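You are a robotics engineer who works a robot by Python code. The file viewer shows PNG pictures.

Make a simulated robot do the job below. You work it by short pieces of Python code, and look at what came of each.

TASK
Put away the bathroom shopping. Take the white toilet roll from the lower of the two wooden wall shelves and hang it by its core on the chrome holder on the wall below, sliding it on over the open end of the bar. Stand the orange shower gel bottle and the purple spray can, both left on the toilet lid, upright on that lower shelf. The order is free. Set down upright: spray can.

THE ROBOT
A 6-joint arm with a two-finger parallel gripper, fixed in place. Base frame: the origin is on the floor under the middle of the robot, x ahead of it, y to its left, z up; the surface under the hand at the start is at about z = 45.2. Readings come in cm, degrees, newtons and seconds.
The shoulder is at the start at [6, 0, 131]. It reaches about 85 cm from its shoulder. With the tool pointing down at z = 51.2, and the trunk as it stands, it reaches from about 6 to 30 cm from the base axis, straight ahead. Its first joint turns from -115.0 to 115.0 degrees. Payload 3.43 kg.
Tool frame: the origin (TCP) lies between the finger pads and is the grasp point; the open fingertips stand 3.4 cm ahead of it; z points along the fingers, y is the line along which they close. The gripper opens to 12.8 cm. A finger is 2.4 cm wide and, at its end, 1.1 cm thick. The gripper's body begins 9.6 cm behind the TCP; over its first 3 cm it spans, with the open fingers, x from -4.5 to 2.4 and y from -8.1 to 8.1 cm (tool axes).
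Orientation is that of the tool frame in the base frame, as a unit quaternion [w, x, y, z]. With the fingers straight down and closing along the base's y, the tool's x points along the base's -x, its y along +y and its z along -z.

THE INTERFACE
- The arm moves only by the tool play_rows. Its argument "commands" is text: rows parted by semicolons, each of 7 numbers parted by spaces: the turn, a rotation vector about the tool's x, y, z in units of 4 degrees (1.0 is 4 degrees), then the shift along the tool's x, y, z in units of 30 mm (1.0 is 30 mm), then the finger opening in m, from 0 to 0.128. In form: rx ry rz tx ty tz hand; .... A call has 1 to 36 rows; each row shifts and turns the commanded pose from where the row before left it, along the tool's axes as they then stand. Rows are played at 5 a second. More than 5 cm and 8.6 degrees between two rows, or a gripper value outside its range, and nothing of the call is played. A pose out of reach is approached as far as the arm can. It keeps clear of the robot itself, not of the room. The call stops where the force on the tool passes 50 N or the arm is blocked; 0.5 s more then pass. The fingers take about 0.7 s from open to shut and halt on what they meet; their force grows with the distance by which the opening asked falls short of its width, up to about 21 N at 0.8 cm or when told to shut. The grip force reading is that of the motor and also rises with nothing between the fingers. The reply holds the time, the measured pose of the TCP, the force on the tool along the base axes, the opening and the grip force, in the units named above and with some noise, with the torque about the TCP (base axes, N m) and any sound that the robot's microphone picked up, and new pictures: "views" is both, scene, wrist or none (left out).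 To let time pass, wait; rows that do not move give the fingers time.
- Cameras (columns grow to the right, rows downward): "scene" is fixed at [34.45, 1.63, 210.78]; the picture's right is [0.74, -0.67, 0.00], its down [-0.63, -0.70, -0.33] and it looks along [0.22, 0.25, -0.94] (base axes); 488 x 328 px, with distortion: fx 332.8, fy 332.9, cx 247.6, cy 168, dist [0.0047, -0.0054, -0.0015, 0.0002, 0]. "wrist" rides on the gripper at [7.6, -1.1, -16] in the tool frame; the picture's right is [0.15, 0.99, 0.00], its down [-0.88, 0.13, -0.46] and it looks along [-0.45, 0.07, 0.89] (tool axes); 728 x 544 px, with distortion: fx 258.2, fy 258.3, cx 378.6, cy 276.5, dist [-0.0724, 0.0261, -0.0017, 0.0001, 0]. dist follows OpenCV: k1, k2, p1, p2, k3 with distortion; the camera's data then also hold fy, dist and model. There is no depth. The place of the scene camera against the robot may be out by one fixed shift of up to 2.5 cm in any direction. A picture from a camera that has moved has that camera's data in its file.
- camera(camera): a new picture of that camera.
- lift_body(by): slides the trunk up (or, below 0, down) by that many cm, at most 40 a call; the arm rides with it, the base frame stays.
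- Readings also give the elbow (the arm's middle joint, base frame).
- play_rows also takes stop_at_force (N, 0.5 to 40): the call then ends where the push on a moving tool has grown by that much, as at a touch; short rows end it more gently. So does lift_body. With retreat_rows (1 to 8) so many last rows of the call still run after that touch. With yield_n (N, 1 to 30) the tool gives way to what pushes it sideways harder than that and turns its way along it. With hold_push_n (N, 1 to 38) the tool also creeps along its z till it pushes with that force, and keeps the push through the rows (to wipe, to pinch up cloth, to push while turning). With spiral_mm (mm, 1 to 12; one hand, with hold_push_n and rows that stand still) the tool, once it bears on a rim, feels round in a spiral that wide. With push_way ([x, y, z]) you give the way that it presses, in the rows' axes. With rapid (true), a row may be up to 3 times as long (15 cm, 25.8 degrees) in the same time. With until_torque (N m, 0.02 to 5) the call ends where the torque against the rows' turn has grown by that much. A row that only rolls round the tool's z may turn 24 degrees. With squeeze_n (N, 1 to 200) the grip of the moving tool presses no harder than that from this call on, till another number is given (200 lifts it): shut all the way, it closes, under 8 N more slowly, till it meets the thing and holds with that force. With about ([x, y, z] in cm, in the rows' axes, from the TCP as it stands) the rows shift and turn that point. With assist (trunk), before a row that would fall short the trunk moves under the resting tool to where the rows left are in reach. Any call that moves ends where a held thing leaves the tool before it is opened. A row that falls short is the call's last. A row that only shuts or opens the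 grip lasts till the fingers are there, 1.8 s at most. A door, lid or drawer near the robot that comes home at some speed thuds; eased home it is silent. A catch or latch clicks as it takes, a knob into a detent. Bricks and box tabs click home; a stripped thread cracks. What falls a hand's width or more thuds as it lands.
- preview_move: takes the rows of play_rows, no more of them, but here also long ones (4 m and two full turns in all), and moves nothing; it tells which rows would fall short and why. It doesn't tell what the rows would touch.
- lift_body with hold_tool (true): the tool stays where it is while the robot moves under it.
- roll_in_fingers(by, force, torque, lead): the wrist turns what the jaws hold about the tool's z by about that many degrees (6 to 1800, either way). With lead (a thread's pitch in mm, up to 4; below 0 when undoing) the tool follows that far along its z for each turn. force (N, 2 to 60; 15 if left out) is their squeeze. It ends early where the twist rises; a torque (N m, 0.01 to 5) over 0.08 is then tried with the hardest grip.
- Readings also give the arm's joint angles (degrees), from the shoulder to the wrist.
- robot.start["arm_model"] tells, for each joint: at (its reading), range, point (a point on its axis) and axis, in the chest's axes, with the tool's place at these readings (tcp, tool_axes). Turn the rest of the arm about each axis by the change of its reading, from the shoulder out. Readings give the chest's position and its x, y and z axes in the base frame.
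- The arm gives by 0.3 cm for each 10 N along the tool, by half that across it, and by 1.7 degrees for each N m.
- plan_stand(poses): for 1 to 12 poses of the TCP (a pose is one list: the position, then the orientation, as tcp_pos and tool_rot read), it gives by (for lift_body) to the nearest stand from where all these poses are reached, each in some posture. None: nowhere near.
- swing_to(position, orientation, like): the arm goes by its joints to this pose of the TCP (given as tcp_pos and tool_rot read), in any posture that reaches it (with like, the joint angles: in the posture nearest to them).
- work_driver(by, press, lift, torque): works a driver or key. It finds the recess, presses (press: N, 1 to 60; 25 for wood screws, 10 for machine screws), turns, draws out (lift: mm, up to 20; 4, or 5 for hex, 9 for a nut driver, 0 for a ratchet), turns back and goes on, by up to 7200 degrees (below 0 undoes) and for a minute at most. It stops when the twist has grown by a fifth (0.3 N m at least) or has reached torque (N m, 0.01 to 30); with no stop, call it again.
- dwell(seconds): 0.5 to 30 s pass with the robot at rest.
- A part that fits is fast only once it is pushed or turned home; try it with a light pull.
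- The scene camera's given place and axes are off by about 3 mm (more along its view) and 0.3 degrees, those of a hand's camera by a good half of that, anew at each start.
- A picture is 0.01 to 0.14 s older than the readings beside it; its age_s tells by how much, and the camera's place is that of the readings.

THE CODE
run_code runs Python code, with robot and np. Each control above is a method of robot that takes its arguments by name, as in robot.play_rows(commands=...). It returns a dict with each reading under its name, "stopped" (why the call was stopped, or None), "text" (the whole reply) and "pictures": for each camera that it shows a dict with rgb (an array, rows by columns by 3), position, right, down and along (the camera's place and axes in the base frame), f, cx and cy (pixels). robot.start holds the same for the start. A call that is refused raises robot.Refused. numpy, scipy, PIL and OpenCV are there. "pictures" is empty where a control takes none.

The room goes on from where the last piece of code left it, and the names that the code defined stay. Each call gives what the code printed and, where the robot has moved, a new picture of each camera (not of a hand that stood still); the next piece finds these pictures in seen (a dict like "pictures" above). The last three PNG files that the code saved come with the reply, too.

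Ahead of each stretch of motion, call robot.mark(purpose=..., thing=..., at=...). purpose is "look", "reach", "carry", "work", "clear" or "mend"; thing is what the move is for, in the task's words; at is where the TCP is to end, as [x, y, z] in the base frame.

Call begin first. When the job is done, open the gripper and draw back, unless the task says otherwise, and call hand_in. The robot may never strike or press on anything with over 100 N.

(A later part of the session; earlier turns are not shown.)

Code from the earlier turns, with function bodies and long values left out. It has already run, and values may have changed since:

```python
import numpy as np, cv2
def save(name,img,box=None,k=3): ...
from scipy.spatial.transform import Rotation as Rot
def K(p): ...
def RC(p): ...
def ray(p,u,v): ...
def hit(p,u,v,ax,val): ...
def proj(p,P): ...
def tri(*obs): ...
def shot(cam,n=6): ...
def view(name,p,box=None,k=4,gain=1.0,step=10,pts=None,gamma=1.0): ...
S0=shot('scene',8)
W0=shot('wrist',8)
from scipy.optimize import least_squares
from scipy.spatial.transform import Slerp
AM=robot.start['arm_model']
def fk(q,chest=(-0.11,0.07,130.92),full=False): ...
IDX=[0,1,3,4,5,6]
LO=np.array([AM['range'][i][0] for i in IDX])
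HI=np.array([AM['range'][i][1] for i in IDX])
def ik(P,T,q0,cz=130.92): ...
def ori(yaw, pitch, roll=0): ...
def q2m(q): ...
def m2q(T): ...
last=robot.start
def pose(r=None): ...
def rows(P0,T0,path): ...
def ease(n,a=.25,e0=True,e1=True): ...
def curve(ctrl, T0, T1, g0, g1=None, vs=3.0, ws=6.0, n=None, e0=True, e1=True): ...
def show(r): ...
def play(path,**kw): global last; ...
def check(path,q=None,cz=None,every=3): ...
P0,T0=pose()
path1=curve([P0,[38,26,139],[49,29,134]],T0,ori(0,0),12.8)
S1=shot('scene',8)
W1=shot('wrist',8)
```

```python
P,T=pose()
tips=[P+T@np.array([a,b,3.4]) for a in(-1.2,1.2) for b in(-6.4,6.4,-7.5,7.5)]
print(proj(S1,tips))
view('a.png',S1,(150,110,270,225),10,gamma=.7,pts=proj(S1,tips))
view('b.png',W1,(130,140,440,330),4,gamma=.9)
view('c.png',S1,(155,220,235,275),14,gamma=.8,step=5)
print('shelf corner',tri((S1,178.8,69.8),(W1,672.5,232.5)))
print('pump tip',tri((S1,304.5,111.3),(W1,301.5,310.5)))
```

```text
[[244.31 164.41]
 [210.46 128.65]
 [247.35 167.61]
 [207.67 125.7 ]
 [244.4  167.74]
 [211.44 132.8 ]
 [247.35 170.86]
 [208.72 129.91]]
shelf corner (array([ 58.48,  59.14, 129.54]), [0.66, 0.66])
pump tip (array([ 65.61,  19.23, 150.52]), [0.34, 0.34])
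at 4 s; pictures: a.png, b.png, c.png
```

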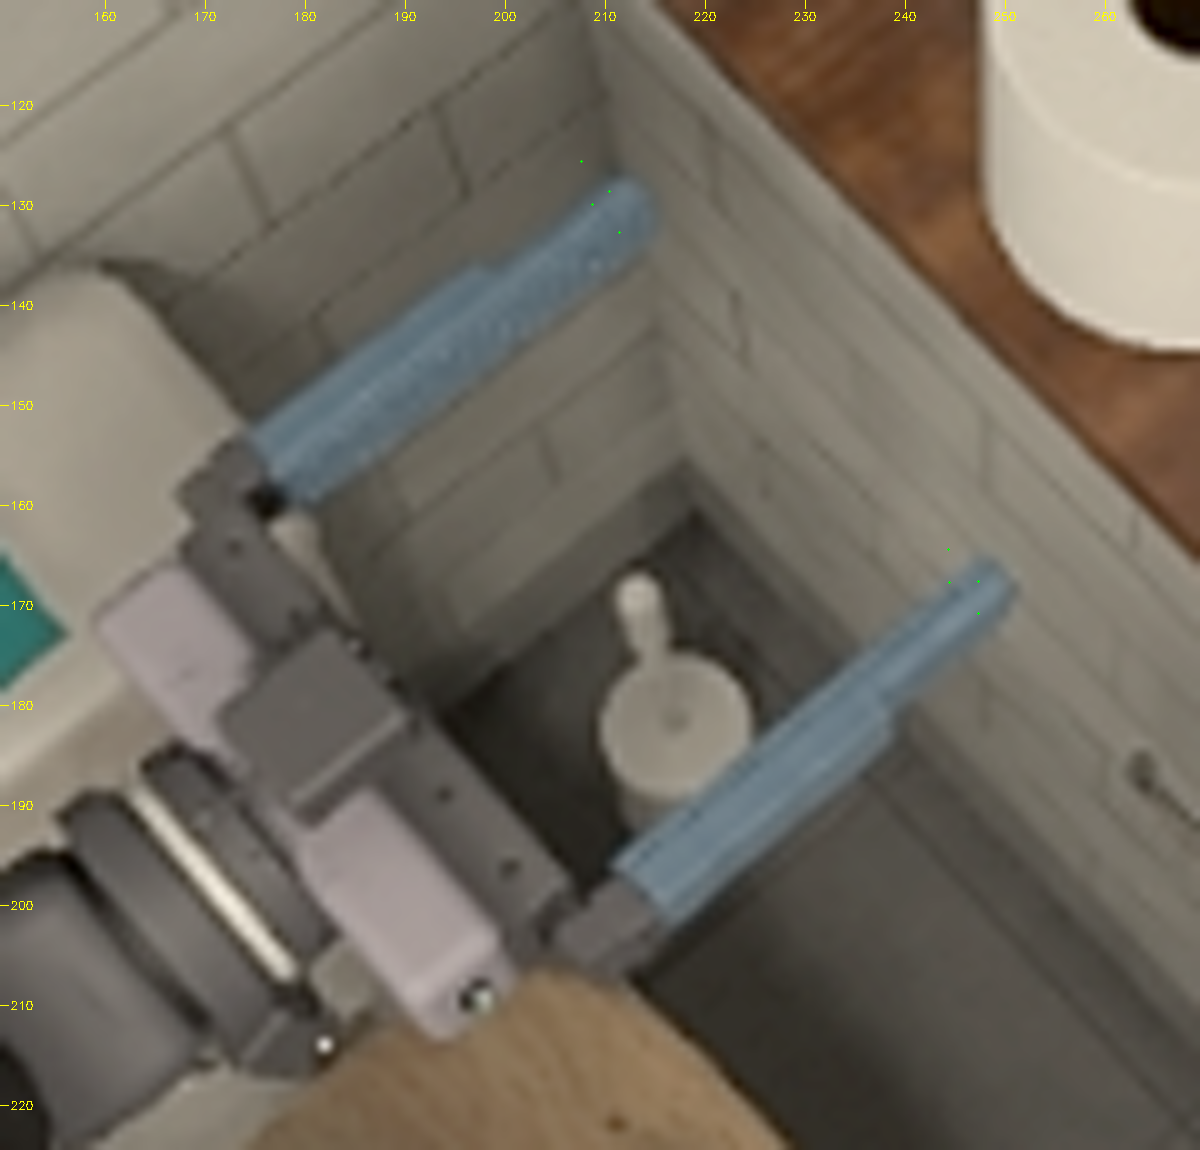

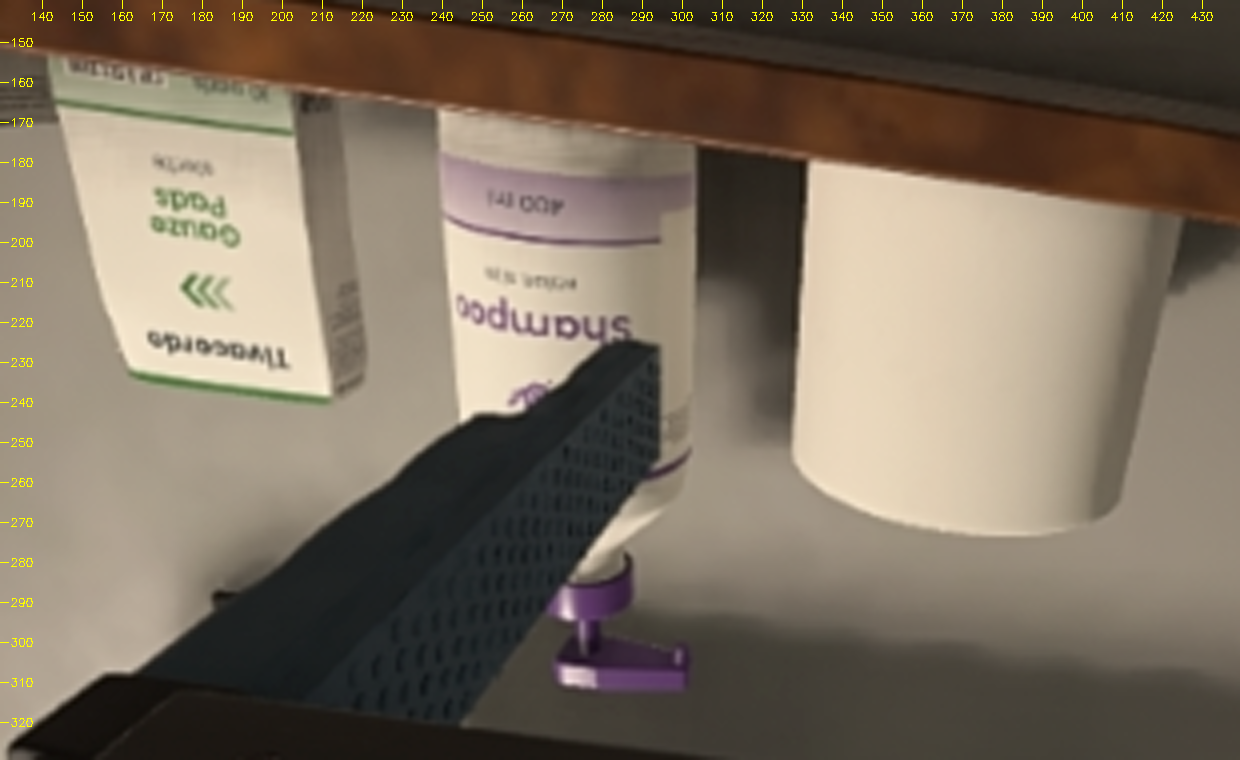

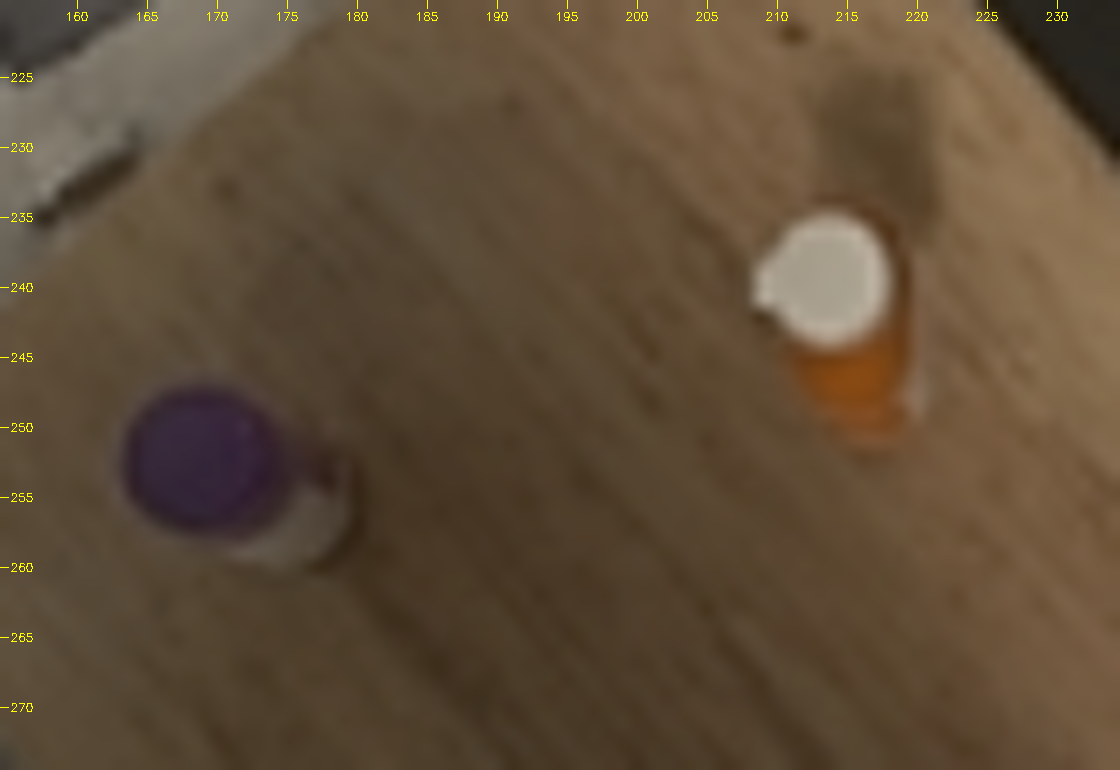

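```python
def adj(p,d,rv):
    q=dict(p);R=Rot.from_rotvec(np.radians(rv)).as_matrix();q['position']=p['position']+d
    for k in('right','down','along'):q[k]=R@p[k]
    return q
P1,T1=pose()
pairs=[((169,252.3),W0,(429.3,129.6),None),((213.6,239.3),W0,(395.7,179.4),None),((211.1,221.7),W0,(414.2,189.5),45.2),((170.6,232.9),W0,(443.5,148.3),45.2),
((213.3,169),W0,(448.8,233.7),None),((217.2,181.7),W0,(439.3,221.2),None),((263.7,186.5),W0,(388,263),None),((285.2,209.5),W0,(353.8,259),None),((298,198.5),W0,(350.8,278),None),
((178.8,69.8),W1,(672.5,232.5),None),((304.5,111.3),W1,(301.5,310.5),None),
((101.3,183.3),W0,(559.5,140.3),None),((139.8,153.5),W0,(536,206),None),((156,172.5),W0,(502,200.8),None),((117.3,204.3),W0,(523,133.8),None)]
known=[(P1+T1@np.array([1.2,6.4,3.4]),(215.5,132.2)),(P1+T1@np.array([-1.2,-6.4,3.4]),(248.3,164.8))]
X0=np.array([tri((S1,*a),(w,*b))[0] for a,w,b,z in pairs])
def f(x):
    s=adj(S1,x[:3],x[3:6]);X=x[6:].reshape(-1,3);r=[x[:3]/1.5,x[3:6]/.3]
    for (a,w,b,z),Xi in zip(pairs,X):
        r+=[(proj(s,Xi)[0]-a)/.6,(proj(w,Xi)[0]-b)/1.]
        if z is not None:r.append([(Xi[2]-z)/.3])
    for Xk,a in known:r.append((proj(s,Xk)[0]-a)/.7)
    return np.concatenate(r)
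r=least_squares(f,np.r_[np.zeros(6),X0.ravel()]);SC=r.x[:6];print(SC,r.cost);print(r.x[6:].reshape(-1,3))
print(np.sqrt(np.diag(np.linalg.inv(r.jac.T@r.jac)))[:6])
def sc(p): return adj(p,SC[:3],SC[3:6])
S=sc(S1)
def linedist(p,u,v,c,ax=np.array([0,0,1.])):
    o,d=ray(p,u,v);n=np.cross(d,ax);n/=np.linalg.norm(n);return (np.array(c)-o)@n
def g(x):
    cx,cy,r_,zt,zb=x;c=np.array([cx,cy,0]);res=[]
    for u,v in[(331,182),(327.5,250),(424.8,193),(409.5,260)]:res.append(abs(linedist(W1,u,v,c))-r_)
    for u,v in[(380,273.3),(350,268.8),(400,271)]:res.append(.5*(np.linalg.norm(hit(W1,u,v,2,zt)[:2]-c[:2])-r_))
    for u,v in[(247.8,108),(293.2,109),(270.5,88.5),(270.5,128.2)]:res.append(np.linalg.norm(hit(S,u,v,2,zt)[:2]-c[:2])-r_)
    res.append(np.linalg.norm(hit(S,268,144.5,2,zb)[:2]-c[:2])-r_)
    return res
r=least_squares(g,[66,29,5.5,139,129]);print('roll',r.x,r.fun)
def g2(x):
    cx,cy,r_=x;c=np.array([cx,cy,0]);res=[]
    for u,v in[(239.2,170),(244.3,240),(303.5,180),(303.3,240)]:res.append(abs(linedist(W1,u,v,c))-r_)
    for u,v in[(289,153),(324.5,145)]:res.append(abs(linedist(S,u,v,c))-r_)
    return res
r=least_squares(g2,[66,16,3.5]);print('shampoo',r.x,r.fun)
for z in (129,129.5):print([hit(S,u,v,2,z) for u,v in[(217.3,42),(395.8,212),(178.8,69.8),(355.5,251.5)]])
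print([hit(W1,u,v,0,58) for u,v in[(331,179),(425,192.8),(239,166.5),(141,153)]])
```

```text
[-0.73  0.37  1.33 -0.2   0.12  0.38] 4.591936324841558
[[ 16.81  34.54  62.73]
 [ 34.96  25.49  65.54]
 [ 39.85  36.25  45.21]
 [ 21.23  45.23  45.21]
 [ 59.35  59.06  39.49]
 [ 59.66  59.58  13.77]
 [ 65.87  27.48  71.95]
 [ 65.62  13.79  73.02]
 [ 72.07  13.4   76.63]
 [ 57.98  59.56 129.67]
 [ 65.28  19.63 150.36]
 [ 14.49  71.7   79.83]
 [ 34.2   70.89  82.13]
 [ 34.42  59.97  80.81]
 [ 14.48  60.1   79.31]]
[0.42 0.31 0.61 0.12 0.19 0.22]
roll [ 65.13  28.66   5.51 139.78 130.22] [ 0.15  0.03 -0.06 -0.14 -0.08 -0.03 -0.04  0.21 -0.11  0.11 -0.13  0.  ]
shampoo [65.16 15.99  3.59] [-0.01  0.05 -0.05  0.09 -0.05 -0.04]
[array([ 73.04,  60.18, 129.  ]), array([ 73.25,  -9.97, 129.  ]), array([ 58.16,  60.04, 129.  ]), array([ 58.4 ,  -9.81, 129.  ])]
[array([ 72.8 ,  59.83, 129.5 ]), array([ 73.01,  -9.9 , 129.5 ]), array([ 58.01,  59.69, 129.5 ]), array([ 58.25,  -9.74, 129.5 ])]
[array([ 58.  ,  24.01, 129.91]), array([ 58.  ,  32.84, 129.86]), array([ 58.  ,  15.55, 129.94]), array([ 58.  ,   6.64, 129.97])]
at 4 s; pictures: none, as the robot has not moved
```

```python
P0,T0=pose()
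path=curve([P0,[54,28.7,135.0],[58,28.7,135.0],[65.0,28.7,135.0]],T0,ori(0,0),12.8,vs=2.2)
check(path)
robot.mark(purpose='reach',thing='white toilet roll',at=[65,28.7,135])
play(path)
S2=shot('scene',6);W2=shot('wrist',6)
view('a.png',S2,(190,60,350,200),7,gamma=.8)
```

```text
0 [ 49.6  29.1 134.2] [ -57.   22.    0.  123. -118.   72.  150.] err 0.00 elb [ 14.  12. 157.] wr [ 25.  29. 134.]
3 [ 55.   28.8 134.8] [ -50.   25.    0.  116. -123.   66.  148.] err 0.00 elb [ 16.  12. 156.] wr [ 30.  29. 135.]
6 [ 60.9  28.7 135. ] [ -44.   31.    0.  106. -127.   60.  147.] err 0.00 elb [ 19.  13. 155.] wr [ 36.  29. 135.]
9 [ 65.   28.7 135. ] [ -40.   35.    0.   98. -129.   56.  146.] err 0.00 elb [ 21.  13. 153.] wr [ 40.  29. 135.]
{'t': 6.6, 'stopped': None, 'tcp_pos': [65.18, 28.69, 134.92], 'tool_rot': [0.707, 0.0, 0.707, 0.0], 'wrist_force': [0.1, 0.3, 0.7], 'ft_torque': [0.03, 0.03, -0.02], 'gripper_width': 12.8, 'finger_force': 0.1, 'joint angles': [-40.1, 35.5, 0.0, 97.6, -128.9, 56.1, 145.4], 'elbow': [21.56, 12.92, 153.0], 'chest position': [-0.1, 0.07, 130.92]}
["joints allow a turn about the tool's z of: [20.0, -310.0]"]
at 7 s; pictures: scene, wrist, a.png
```

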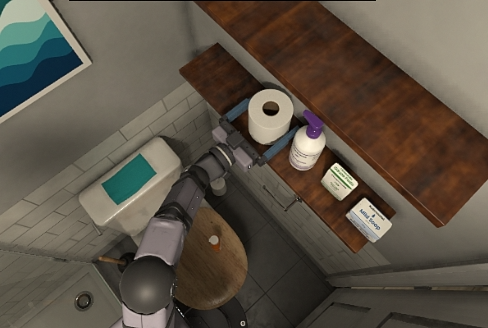

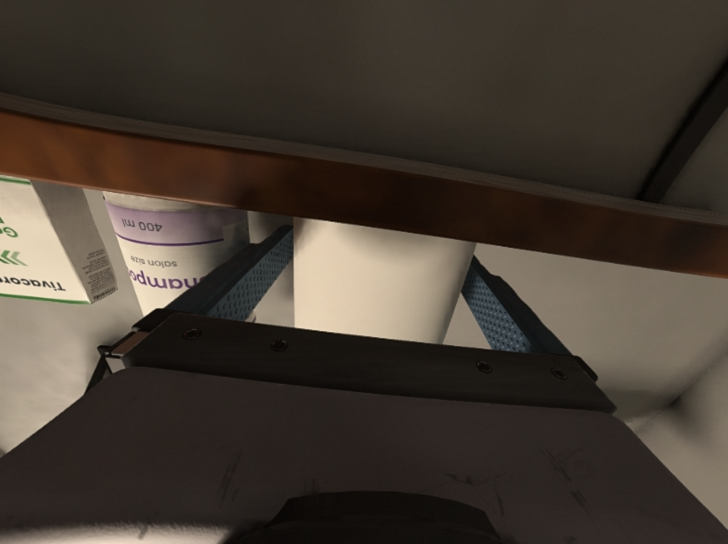

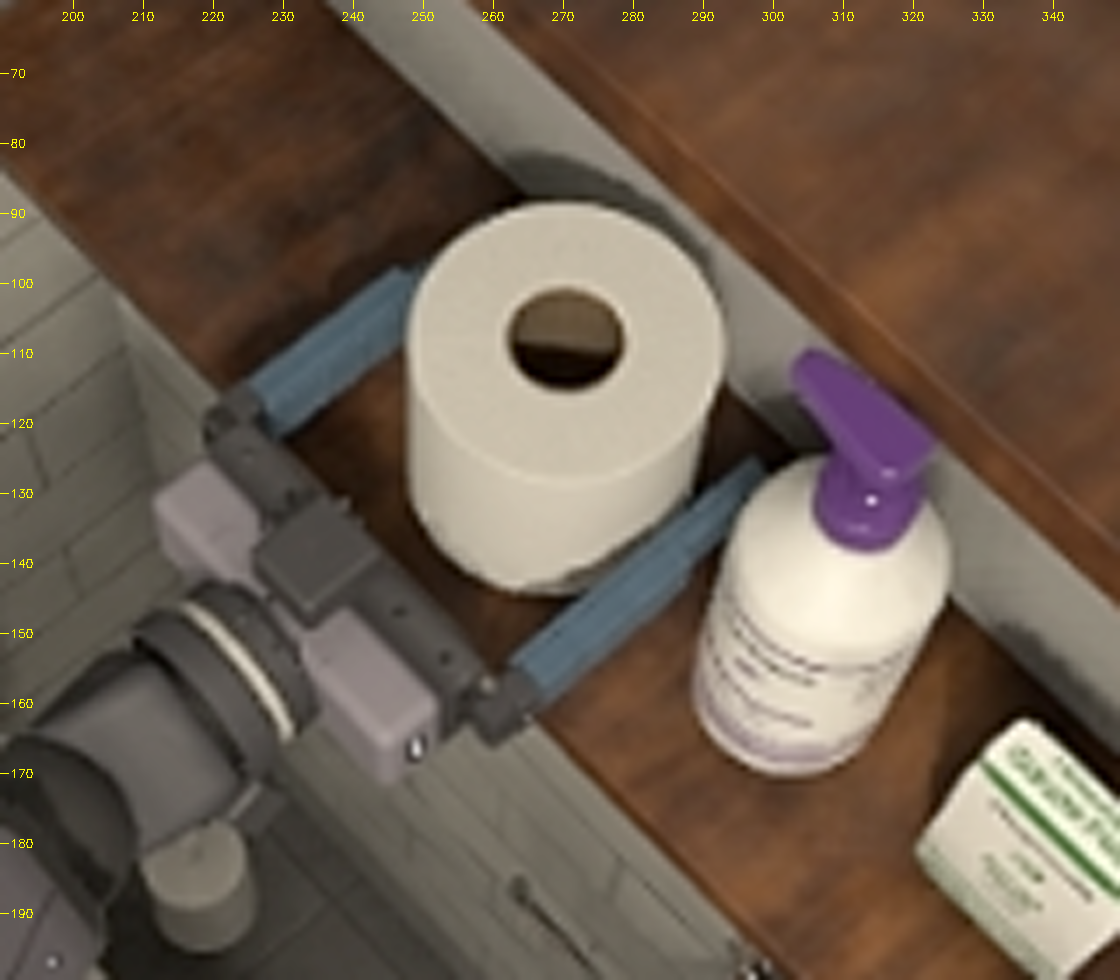

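```python
def grip(g,n=1,**kw):
    global last
    last=robot.play_rows(commands=';'.join(['0 0 0 0 0 0 %.4f'%(g/100)]*n),**kw);show(last);return last
print([linedist(W2,u,v,[65.13,28.66,0]) for u,v in[(294,222),(295,320),(475,245),(445,340)]])
for X in (57.5,58,58.5): print([hit(W2,u,v,0,X) for u,v in[(294,218),(476,242)]], hit(W1,331,179,0,X))
robot.mark(purpose='reach',thing='white toilet roll',at=[65.1,28.7,135])
grip(0,squeeze_n=12)
W3=shot('wrist',4);S3=shot('scene',4)
q=last['joint angles']
for cz in (110,100,95,90,85):
    print('cz',cz)
    for P,T in [([54,38,74],ori(0,0,-90)),([65.5,37,73],ori(0,0,-90)),([65.5,21,72],ori(0,0,-90)),([54,21,72],ori(0,0,-90))]:
        qq,e=ik(np.array(P),T,[-45,60,0,90,-80,50,10],cz);pts=fk(qq,(-.11,.07,cz),True)[2];print(P,qq.round(),round(e,2),pts[3].round(),pts[5].round())
```

```text
[np.float64(-5.581729710711619), np.float64(-5.531831300485844), np.float64(5.443835356830061), np.float64(5.561543651073869)]
[array([ 57.5 ,  25.09, 129.89]), array([ 57.5 ,  31.22, 129.82])] [ 57.5   24.09 129.85]
[array([ 58.  ,  24.94, 130.04]), array([ 58.  ,  31.45, 129.96])] [ 58.    24.01 129.91]
[array([ 58.5 ,  24.79, 130.19]), array([ 58.5 ,  31.67, 130.1 ])] [ 58.5   23.94 129.98]
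{'t': 8.1, 'stopped': None, 'tcp_pos': [65.15, 28.69, 134.92], 'tool_rot': [0.707, 0.001, 0.707, 0.0], 'wrist_force': [0.0, 0.3, 0.1], 'ft_torque': [0.0, -0.04, 0.02], 'gripper_width': 10.42, 'finger_force': 9.3, 'joint angles': [-40.1, 35.6, 0.0, 97.7, -129.0, 56.2, 145.5], 'elbow': [21.56, 12.92, 153.0], 'chest position': [-0.12, 0.07, 130.92]}
['mean force: [-0.16, 0.19, 0.48]', "joints allow a turn about the tool's z of: [20.0, -310.0]"]
cz 110
[54, 38, 74] [ -59.  103.    0.   51. -119.   77.   68.] 0.0 [ 20.  24. 100.] [29. 38. 74.]
[65.5, 37, 73] [ -46.  119.    0.   13. -123.   56.   52.] 1.56 [23. 18. 92.] [40. 35. 75.]
[65.5, 21, 72] [ -31.  103.    0.   60. -148.   76.   81.] 0.0 [ 30.  15. 100.] [40. 21. 72.]
[54, 21, 72] [ -42.   98.    0.   85. -138.   92.   92.] 0.0 [ 27.  20. 102.] [29. 21. 72.]
cz 100
[54, 38, 74] [ -59.   82.    0.   77. -119.   79.   71.] 0.0 [ 21.  26. 101.] [29. 38. 74.]
[65.5, 37, 73] [ -47.   93.    0.   50. -127.   66.   61.] 0.0 [26. 22. 95.] [40. 37. 73.]
[65.5, 21, 72] [ -31.   82.    0.   84. -148.   78.   83.] 0.0 [ 31.  16. 101.] [40. 21. 72.]
[54, 21, 72] [ -42.   79.    0.  106. -138.   93.   93.] 0.0 [ 28.  20. 102.] [29. 21. 72.]
cz 95
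[54, 38, 74] [ -59.   73.    0.   85. -119.   78.   70.] 0.0 [ 21.  25. 101.] [29. 38. 74.]
[65.5, 37, 73] [ -47.   82.    0.   62. -127.   66.   62.] 0.0 [26. 22. 95.] [40. 37. 73.]
[65.5, 21, 72] [ -31.   73.    0.   93. -148.   78.   82.] 0.0 [ 31.  15. 100.] [40. 21. 72.]
[54, 21, 72] [ -42.   69.    0.  114. -138.   92.   92.] 0.0 [ 27.  20. 102.] [29. 21. 72.]
cz 90
[54, 38, 74] [ -59.   64.    0.   91. -119.   77.   68.] 0.0 [ 21.  24. 100.] [29. 38. 74.]
[65.5, 37, 73] [ -47.   74.    0.   69. -127.   66.   61.] 0.0 [26. 22. 95.] [40. 37. 73.]
[65.5, 21, 72] [ -31.   64.    0.   99. -148.   76.   81.] 0.0 [ 30.  15. 100.] [40. 21. 72.]
[54, 21, 72] [ -42.   59.    0.  120. -138.   90.   90.] 0.0 [ 26.  18. 102.] [29. 21. 72.]
cz 85
[54, 38, 74] [ -59.   56.    0.   95. -118.   75.   64.] 0.0 [20. 23. 99.] [29. 38. 74.]
[65.5, 37, 73] [ -47.   66.    0.   75. -126.   64.   59.] 0.0 [25. 21. 94.] [40. 37. 73.]
[65.5, 21, 72] [ -31.   55.    0.  104. -147.   72.   79.] 0.0 [28. 14. 99.] [40. 21. 72.]
[54, 21, 72] [ -42.   49.    0.  125. -138.   86.   86.] 0.0 [ 24.  17. 102.] [29. 21. 72.]
at 8 s; pictures: scene, wrist
```

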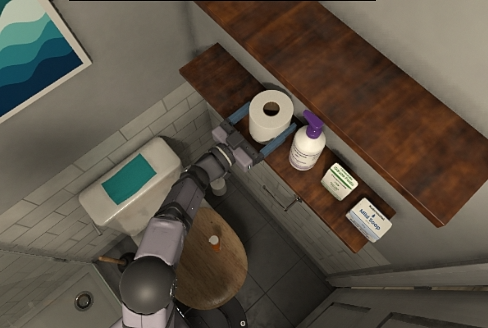

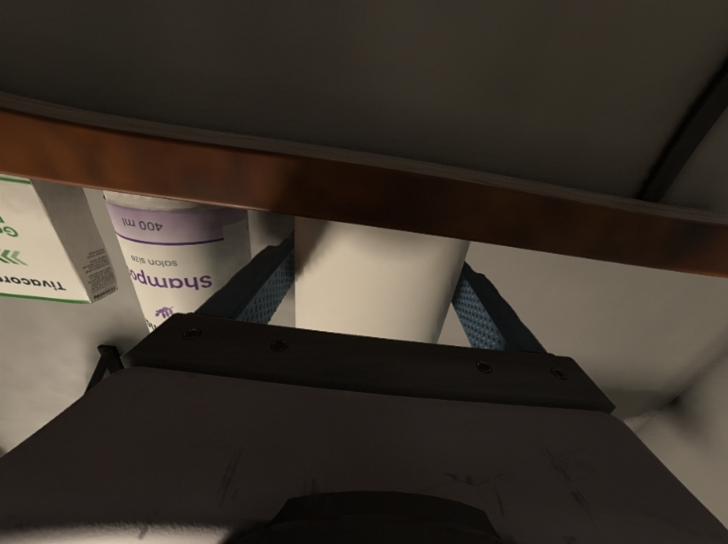

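```python
view('a.png',S3,(190,60,350,200),7,gamma=.8)
view('b.png',W3,(220,190,540,370),4,gamma=.8)
view('c.png',W2,(220,190,540,370),4,gamma=.8)
```

```text
at 8 s; pictures: a.png, b.png, c.png
```

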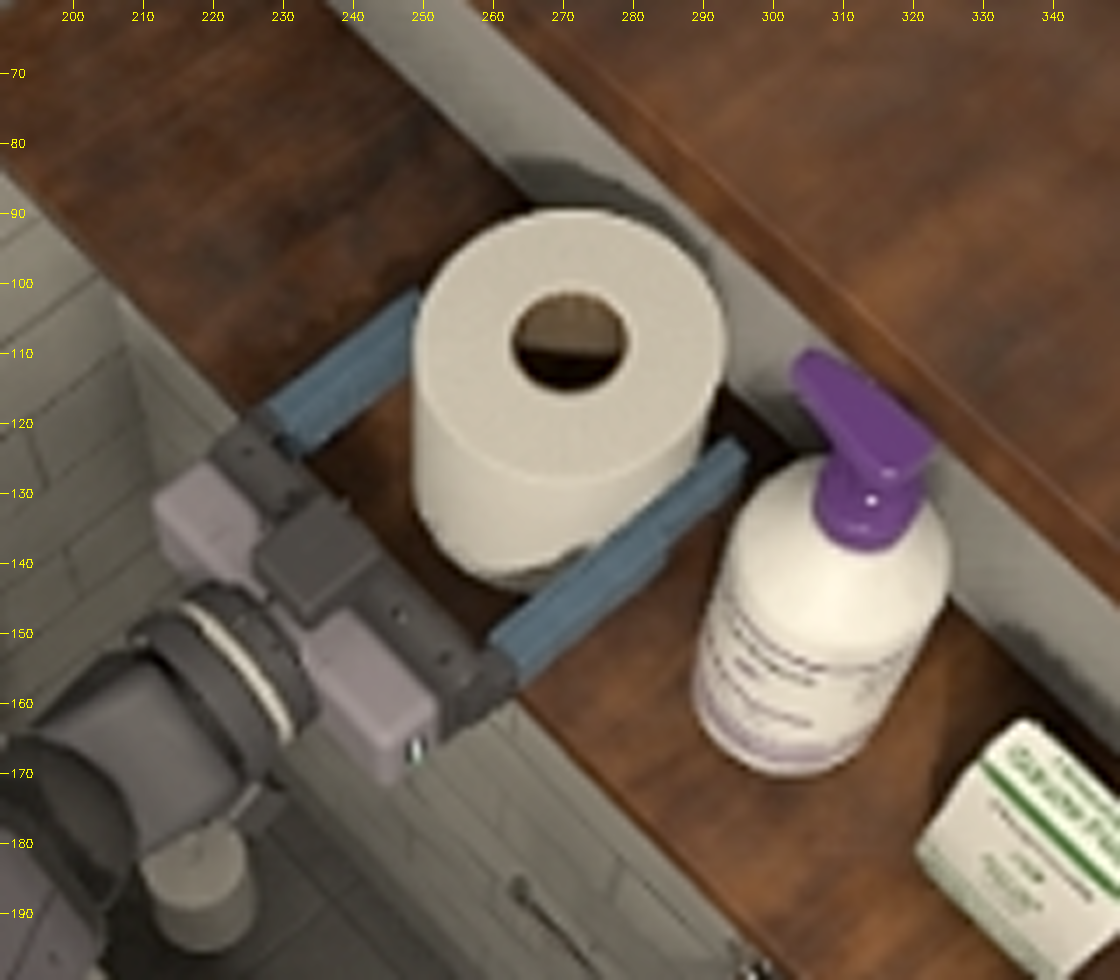

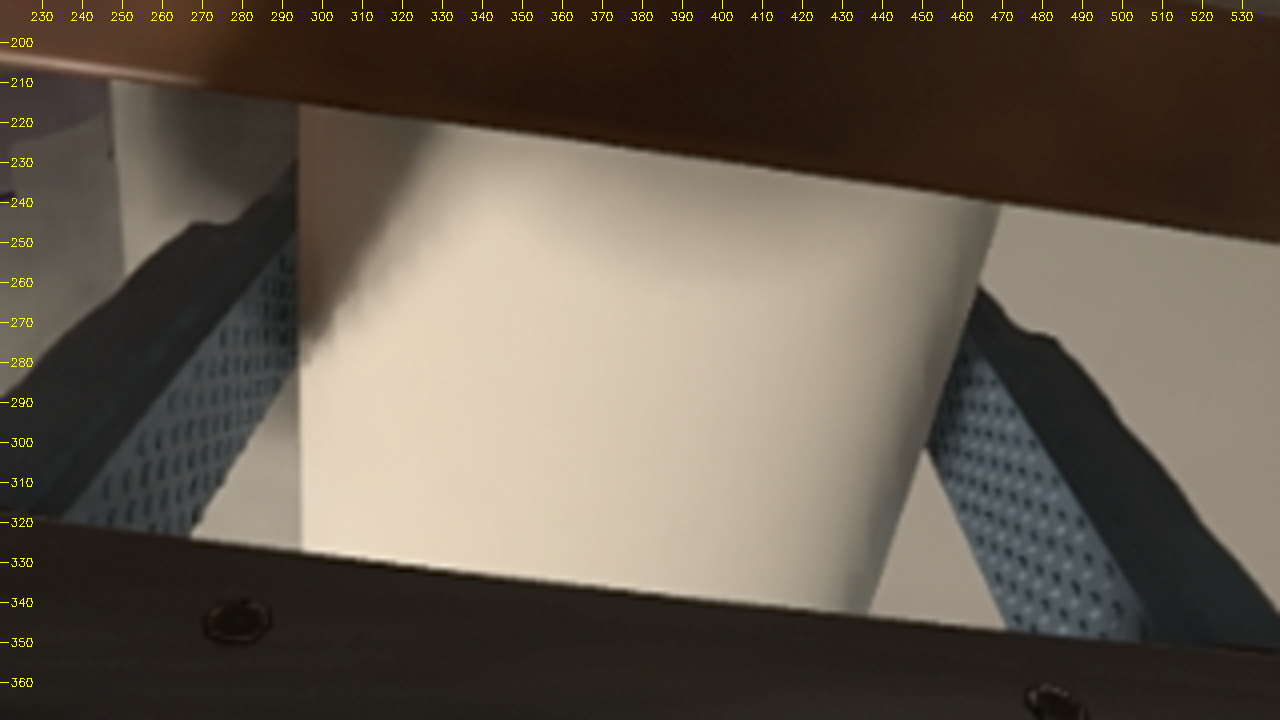

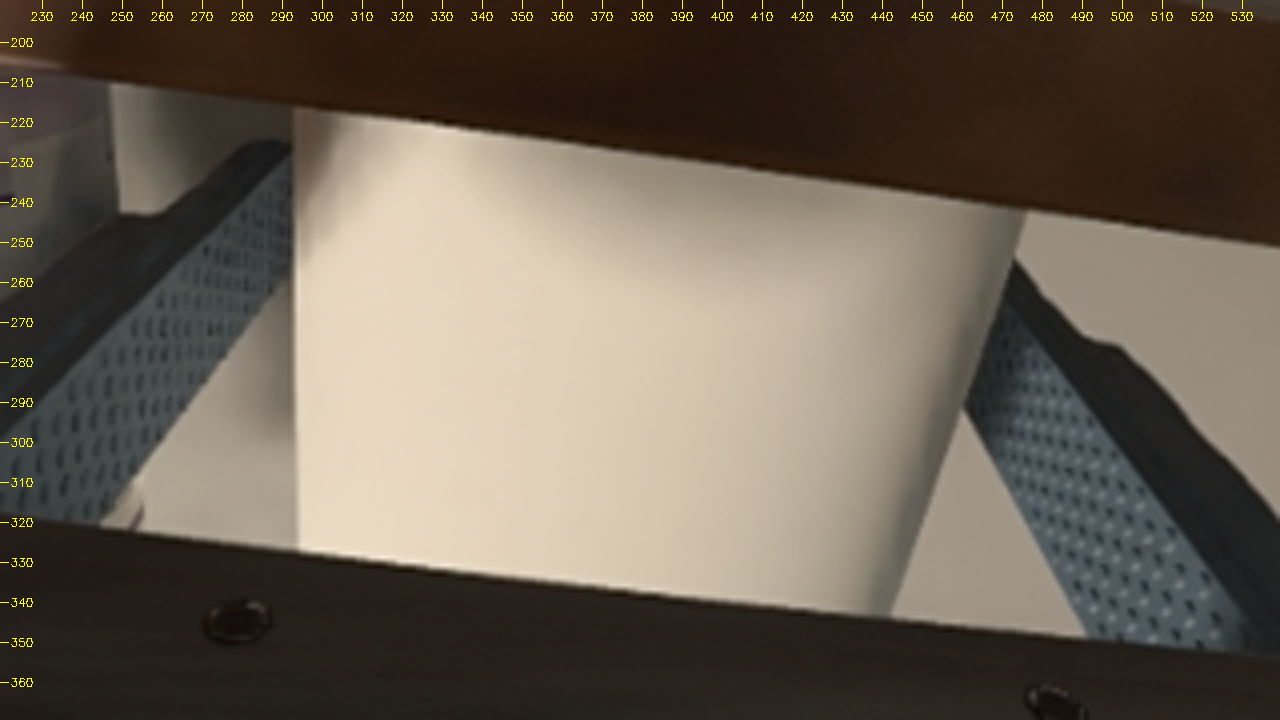

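```python
for p,a,b in[(S,(213.7,239.4),(209,240)),(W0,(395.6,179.6),(399.8,175.8))]:
    d=hit(p,*b,2,64)-hit(p,*a,2,64);print(hit(p,*a,2,64),np.degrees(np.arctan2(d[1],d[0])))
def ell(c,a,b,yaw,z,n=40):
    t=np.linspace(0,2*np.pi,n);y=np.radians(yaw)
    return np.stack([c[0]+a*np.cos(t)*np.cos(y)-b*np.sin(t)*np.sin(y),c[1]+a*np.cos(t)*np.sin(y)+b*np.sin(t)*np.cos(y),z+0*t],1)
E=np.r_[ell((35.1,25.6),3.2,1.9,52,45.2),ell((35.1,25.6),3.2,1.9,52,59),ell((16.8,34.6),2.5,2.5,0,45.2),ell((16.8,34.6),2.5,2.5,0,62)]
view('a.png',S,(155,225,230,270),18,gamma=.7,step=5,pts=proj(S,E))
view('b.png',W0,(375,115,445,195),14,gamma=.7,step=5,pts=proj(W0,E))
for cz in (105,95,85):
  print('cz',cz)
  for nm,P,T,q0 in [('gel A',[35,25.5,56],ori(30,35,180),[-45,80,0,110,-150,70,0]),('gel B',[35,25.5,56],ori(52,35,0),[-30,80,0,110,0,-70,0]),
                  ('can A',[17,34.5,55],ori(55,35,180),[-90,80,0,110,-150,70,0]),('can B',[17,34.5,55],ori(72,35,0),[-70,80,0,110,0,-70,0])]:
    qq,e=ik(np.array(P),T,q0,cz);pts=fk(qq,(-.11,.07,cz),True)[2];print(nm,qq.round(),round(e,2),pts[3].round(),pts[5].round())
for P,T in [([35,25.5,56],ori(30,35,180)),([35,25.5,56],ori(52,35,0)),([17,34.5,55],ori(55,35,180)),([17,34.5,55],ori(72,35,0)),([17,34.5,55],ori(72,45,0))]:
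    print(robot.plan_stand(poses=[list(P)+m2q(T)])['text'])
```

```text
[35.  25.7 64. ] 145.67878598183327
[35.15 25.54 64.  ] 140.0582345454284
cz 105
gel A [ -53.   95.    0.  112. -161.   80.   10.] 0.0 [23. 24. 99.] [17. 15. 70.]
gel B [-29.  95.   0. 112. -19. -80. -10.] 0.0 [31. 14. 99.] [22.  9. 70.]
can A [ -92.   97.    0.  111. -150.   79.   17.] 0.0 [ 5. 29. 98.] [ 5. 18. 69.]
can B [-72.  99.   0. 113.   0. -87.   0.] 0.0 [15. 27. 97.] [11. 15. 69.]
cz 95
gel A [ -53.   76.    0.  131. -161.   80.   11.] 0.0 [24. 24. 99.] [17. 15. 70.]
gel B [-29.  76.   0. 132. -19. -81. -10.] 0.0 [32. 15. 99.] [22.  9. 70.]
can A [ -92.   79.    0.  131. -150.   80.   18.] 0.0 [ 5. 30. 97.] [ 5. 18. 69.]
can B [-72.  81.   0. 134.   0. -89.   0.] 0.0 [15. 29. 96.] [11. 15. 69.]
cz 85
gel A [ -53.   53.    0.  147. -160.   73.    8.] 0.0 [ 21.  21. 100.] [17. 15. 70.]
gel B [-29.  53.   0. 147. -19. -73.  -8.] 0.0 [ 28.  13. 100.] [22.  9. 70.]
can A [ -93.   57.    0.  147. -149.   75.   15.] 0.19 [ 5. 27. 98.] [ 5. 18. 69.]
can B [-72.  61.   0. 147.   0. -85.   0.] 1.63 [14. 27. 96.] [11. 16. 68.]
by: -30.0
by: -20.0
by: -30.0
by: -30.0
by: -20.0
at 8 s; pictures: scene, wrist, a.png, b.png
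```

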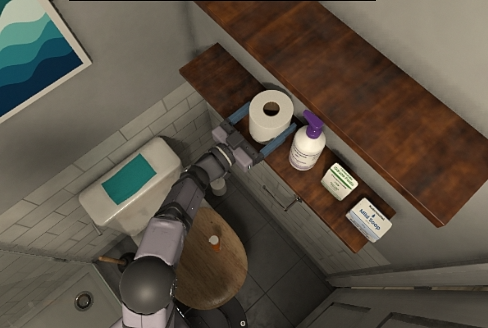

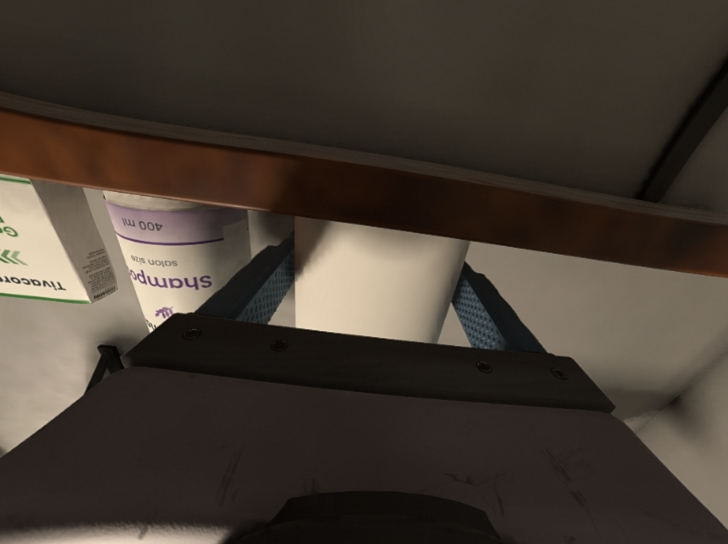

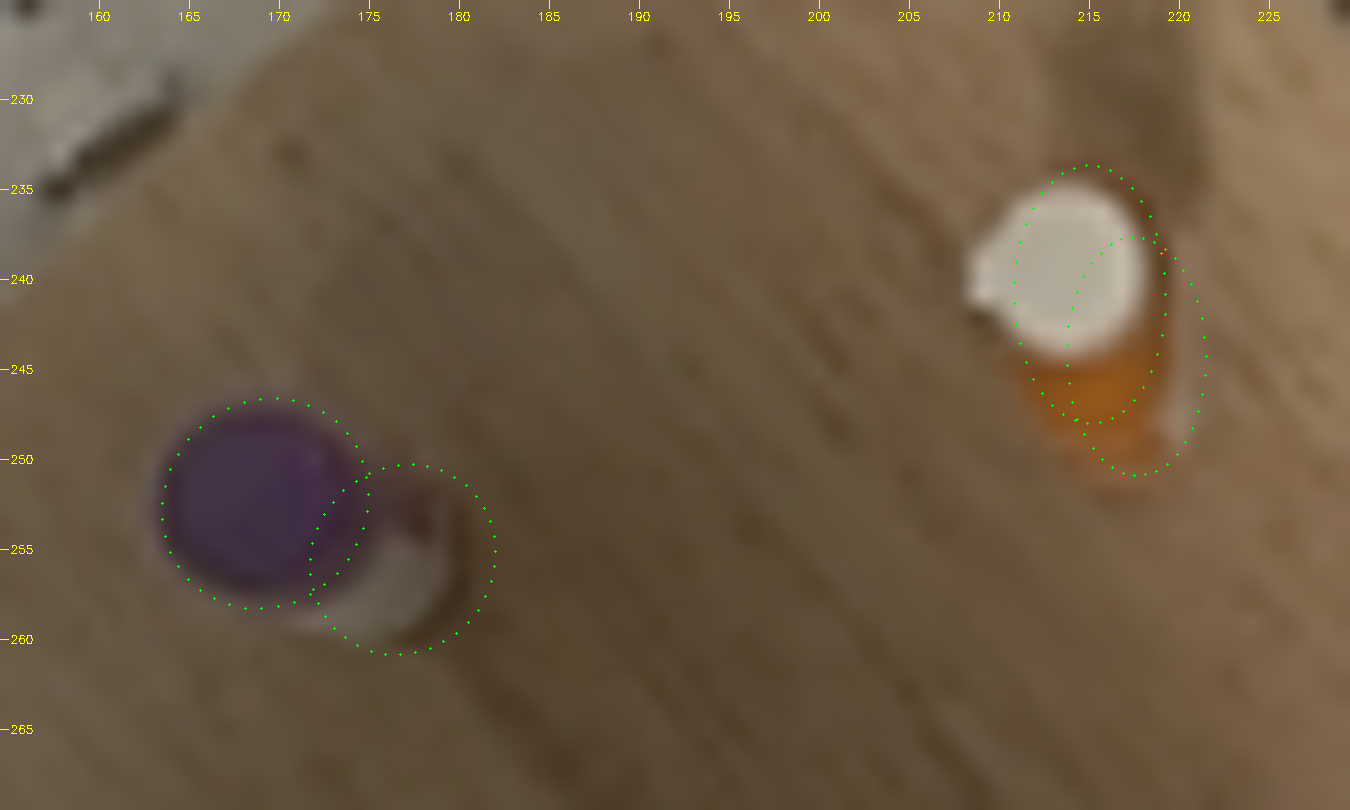

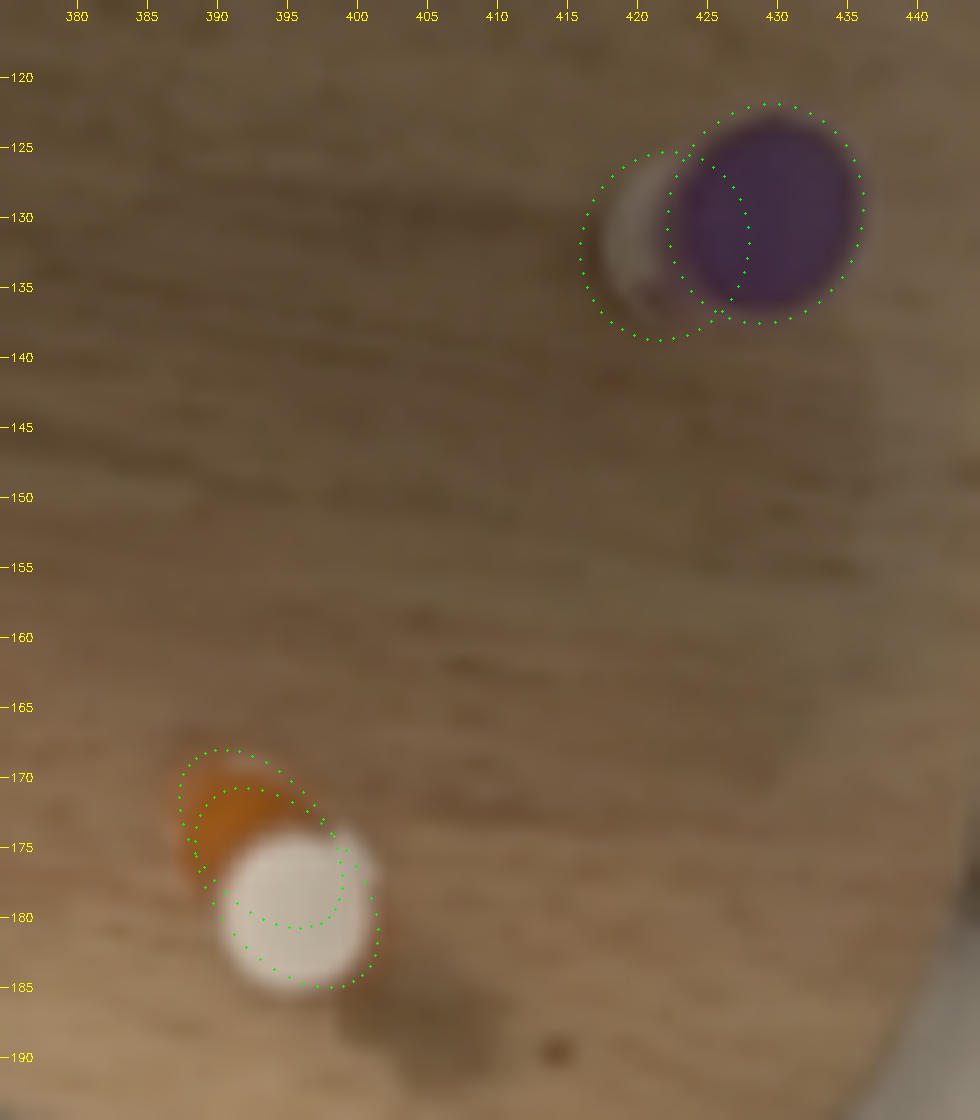

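```python
def smooth(s,a=0,b=1):
    t=np.clip((s-a)/(b-a),0,1);return t*t*(3-2*t)
def ramp(s,a=0,b=1,k=.25):
    t=np.clip((s-a)/(b-a),0,1);v=1/(1-k)
    return v*t*t/(2*k) if t<k else (1-v*(1-t)**2/(2*k) if t>1-k else v*(t-k/2))
def steps(path):
    P0,T0=pose();a=[];b=[]
    for P,T,g in path:a.append(np.linalg.norm(P-P0));b.append(np.degrees(Rot.from_matrix(T0.T@T).magnitude()));P0,T0=P,T
    print('n',len(path),'max step',round(max(a),2),'max turn',round(max(b),2))
P0,T0=pose()
n=28
c=curve([P0,[65,28.7,139.5],[54,29,138],[41,30,143],[45,34,126],[53,37,109.5]],T0,T0,0,n=n)
path=[]
for i,(P,T,g) in enumerate(c):
    s=ramp((i+1)/n,.36,1);path.append((P,ori(0,20*s,-90*s),0))
print(np.array([p[0] for p in path]))
steps(path);check(path)
print(robot.preview_move(commands=rows(P0,T0,path))['text'])
```

```text
[[ 65.09  28.69 135.37]
 [ 64.78  28.7  136.04]
 [ 64.03  28.73 136.74]
 [ 62.85  28.78 137.34]
 [ 61.3   28.87 137.81]
 [ 59.43  29.   138.14]
 [ 57.4   29.18 138.29]
 [ 55.37  29.41 138.25]
 [ 53.37  29.7  137.97]
 [ 51.46  30.07 137.37]
 [ 49.74  30.53 136.39]
 [ 48.37  31.07 134.97]
 [ 47.47  31.64 133.24]
 [ 47.01  32.2  131.34]
 [ 46.88  32.74 129.37]
 [ 46.99  33.24 127.4 ]
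 [ 47.27  33.72 125.43]
 [ 47.69  34.17 123.49]
 [ 48.2   34.6  121.56]
 [ 48.8   35.01 119.65]
 [ 49.46  35.4  117.76]
 [ 50.17  35.78 115.88]
 [ 50.89  36.13 114.14]
 [ 51.52  36.41 112.68]
 [ 52.06  36.63 111.49]
 [ 52.49  36.8  110.56]
 [ 52.81  36.93 109.9 ]
 [ 53.    37.   109.5 ]]
n 28 max step 2.04 max turn 6.86
0 [ 65.1  28.7 135.4] [ -40.   35.    0.   98. -129.   56.  145.] err 0.00 elb [ 21.  13. 153.] wr [ 40.  29. 135.]
3 [ 62.8  28.8 137.3] [ -42.   30.    0.  102. -126.   56.  143.] err 0.00 elb [ 19.  12. 155.] wr [ 38.  29. 137.]
6 [ 57.4  29.2 138.3] [ -48.   23.    0.  110. -122.   61.  142.] err 0.00 elb [ 16.  11. 157.] wr [ 32.  29. 138.]
9 [ 51.5  30.1 137.4] [ -56.   20.    0.  118. -117.   68.  143.] err 0.00 elb [ 13.  11. 158.] wr [ 26.  30. 137.]
12 [ 47.5  31.6 133.2] [ -62.   24.    0.  121. -112.   73.  141.] err 0.00 elb [ 13.  14. 157.] wr [ 22.  32. 134.]
15 [ 47.   33.2 127.4] [ -64.   32.    0.  118. -110.   73.  127.] err 0.00 elb [ 14.  17. 154.] wr [ 22.  33. 130.]
18 [ 48.2  34.6 121.6] [ -63.   40.    0.  113. -110.   69.  110.] err 0.00 elb [ 16.  20. 151.] wr [ 23.  35. 126.]
21 [ 50.2  35.8 115.9] [ -61.   49.    0.  106. -111.   65.   90.] err 0.00 elb [ 18.  22. 148.] wr [ 26.  36. 122.]
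24 [ 52.1  36.6 111.5] [ -59.   55.    0.   99. -111.   60.   71.] err 0.00 elb [ 20.  23. 145.] wr [ 28.  37. 119.]
27 [ 53.   37.  109.5] [ -57.   58.    0.   95. -111.   58.   63.] err 0.00 elb [ 20.  23. 144.] wr [ 29.  37. 118.]
every row is in reach
at 8 s; pictures: scene, wrist
```

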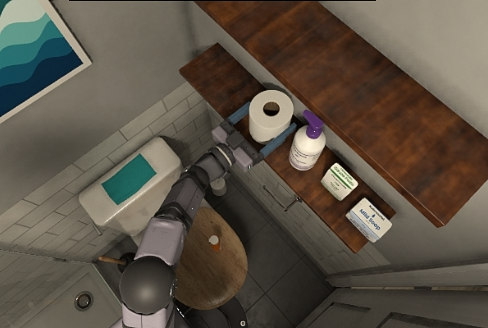

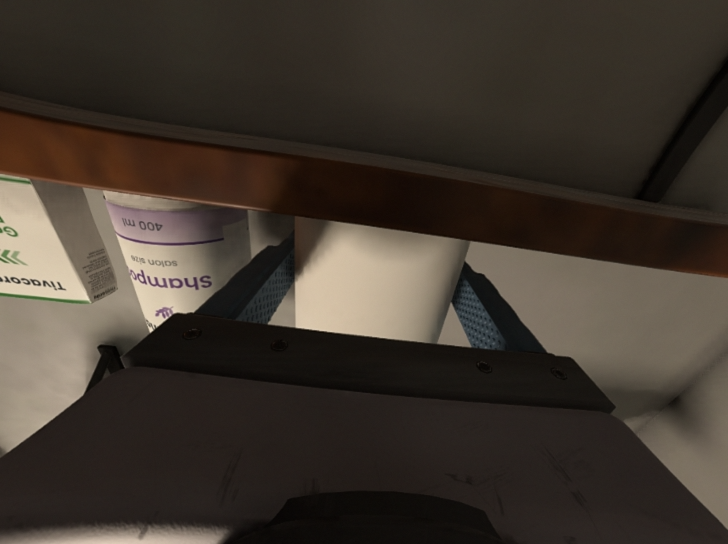

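```python
robot.mark(purpose='carry',thing='white toilet roll',at=[65.5,21,72])
play(path)
W4=shot('wrist',6);S4=shot('scene',4)
if last['stopped'] is None and last['gripper_width']>9.5:
    last=robot.lift_body(by=-31);show(last)
W5=shot('wrist',8);S5=shot('scene',6)
view('a.png',W4,None,2,gamma=.7,step=50)
view('b.png',W5,None,2,gamma=.7,step=50)
view('c.png',S5,(130,130,330,290),6,gamma=.7)
```

```text
{'t': 14.2, 'stopped': None, 'tcp_pos': [53.06, 36.81, 109.39], 'tool_rot': [-0.404, 0.582, -0.577, 0.407], 'wrist_force': [0.2, 0.0, -0.7], 'ft_torque': [0.02, -0.05, 0.05], 'gripper_width': 9.57, 'finger_force': 10.7, 'joint angles': [-57.6, 58.4, 0.0, 95.5, -110.9, 58.1, 63.7], 'elbow': [20.64, 22.97, 143.79], 'chest position': [-0.1, 0.08, 130.92]}
["joints allow a turn about the tool's z of: [100.0, -230.0]"]
{'t': 18.5, 'stopped': None, 'tcp_pos': [52.99, 36.92, 78.35], 'tool_rot': [-0.406, 0.58, -0.578, 0.405], 'wrist_force': [-0.2, 0.4, -1.0], 'ft_torque': [0.01, 0.01, -0.02], 'gripper_width': 9.62, 'finger_force': 10.7, 'joint angles': [-57.6, 58.4, 0.0, 95.5, -110.9, 58.1, 64.0], 'elbow': [20.74, 22.82, 112.61], 'chest position': [-0.11, 0.04, 100.05]}
at 18 s; pictures: scene, wrist, a.png, b.png, c.png
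```

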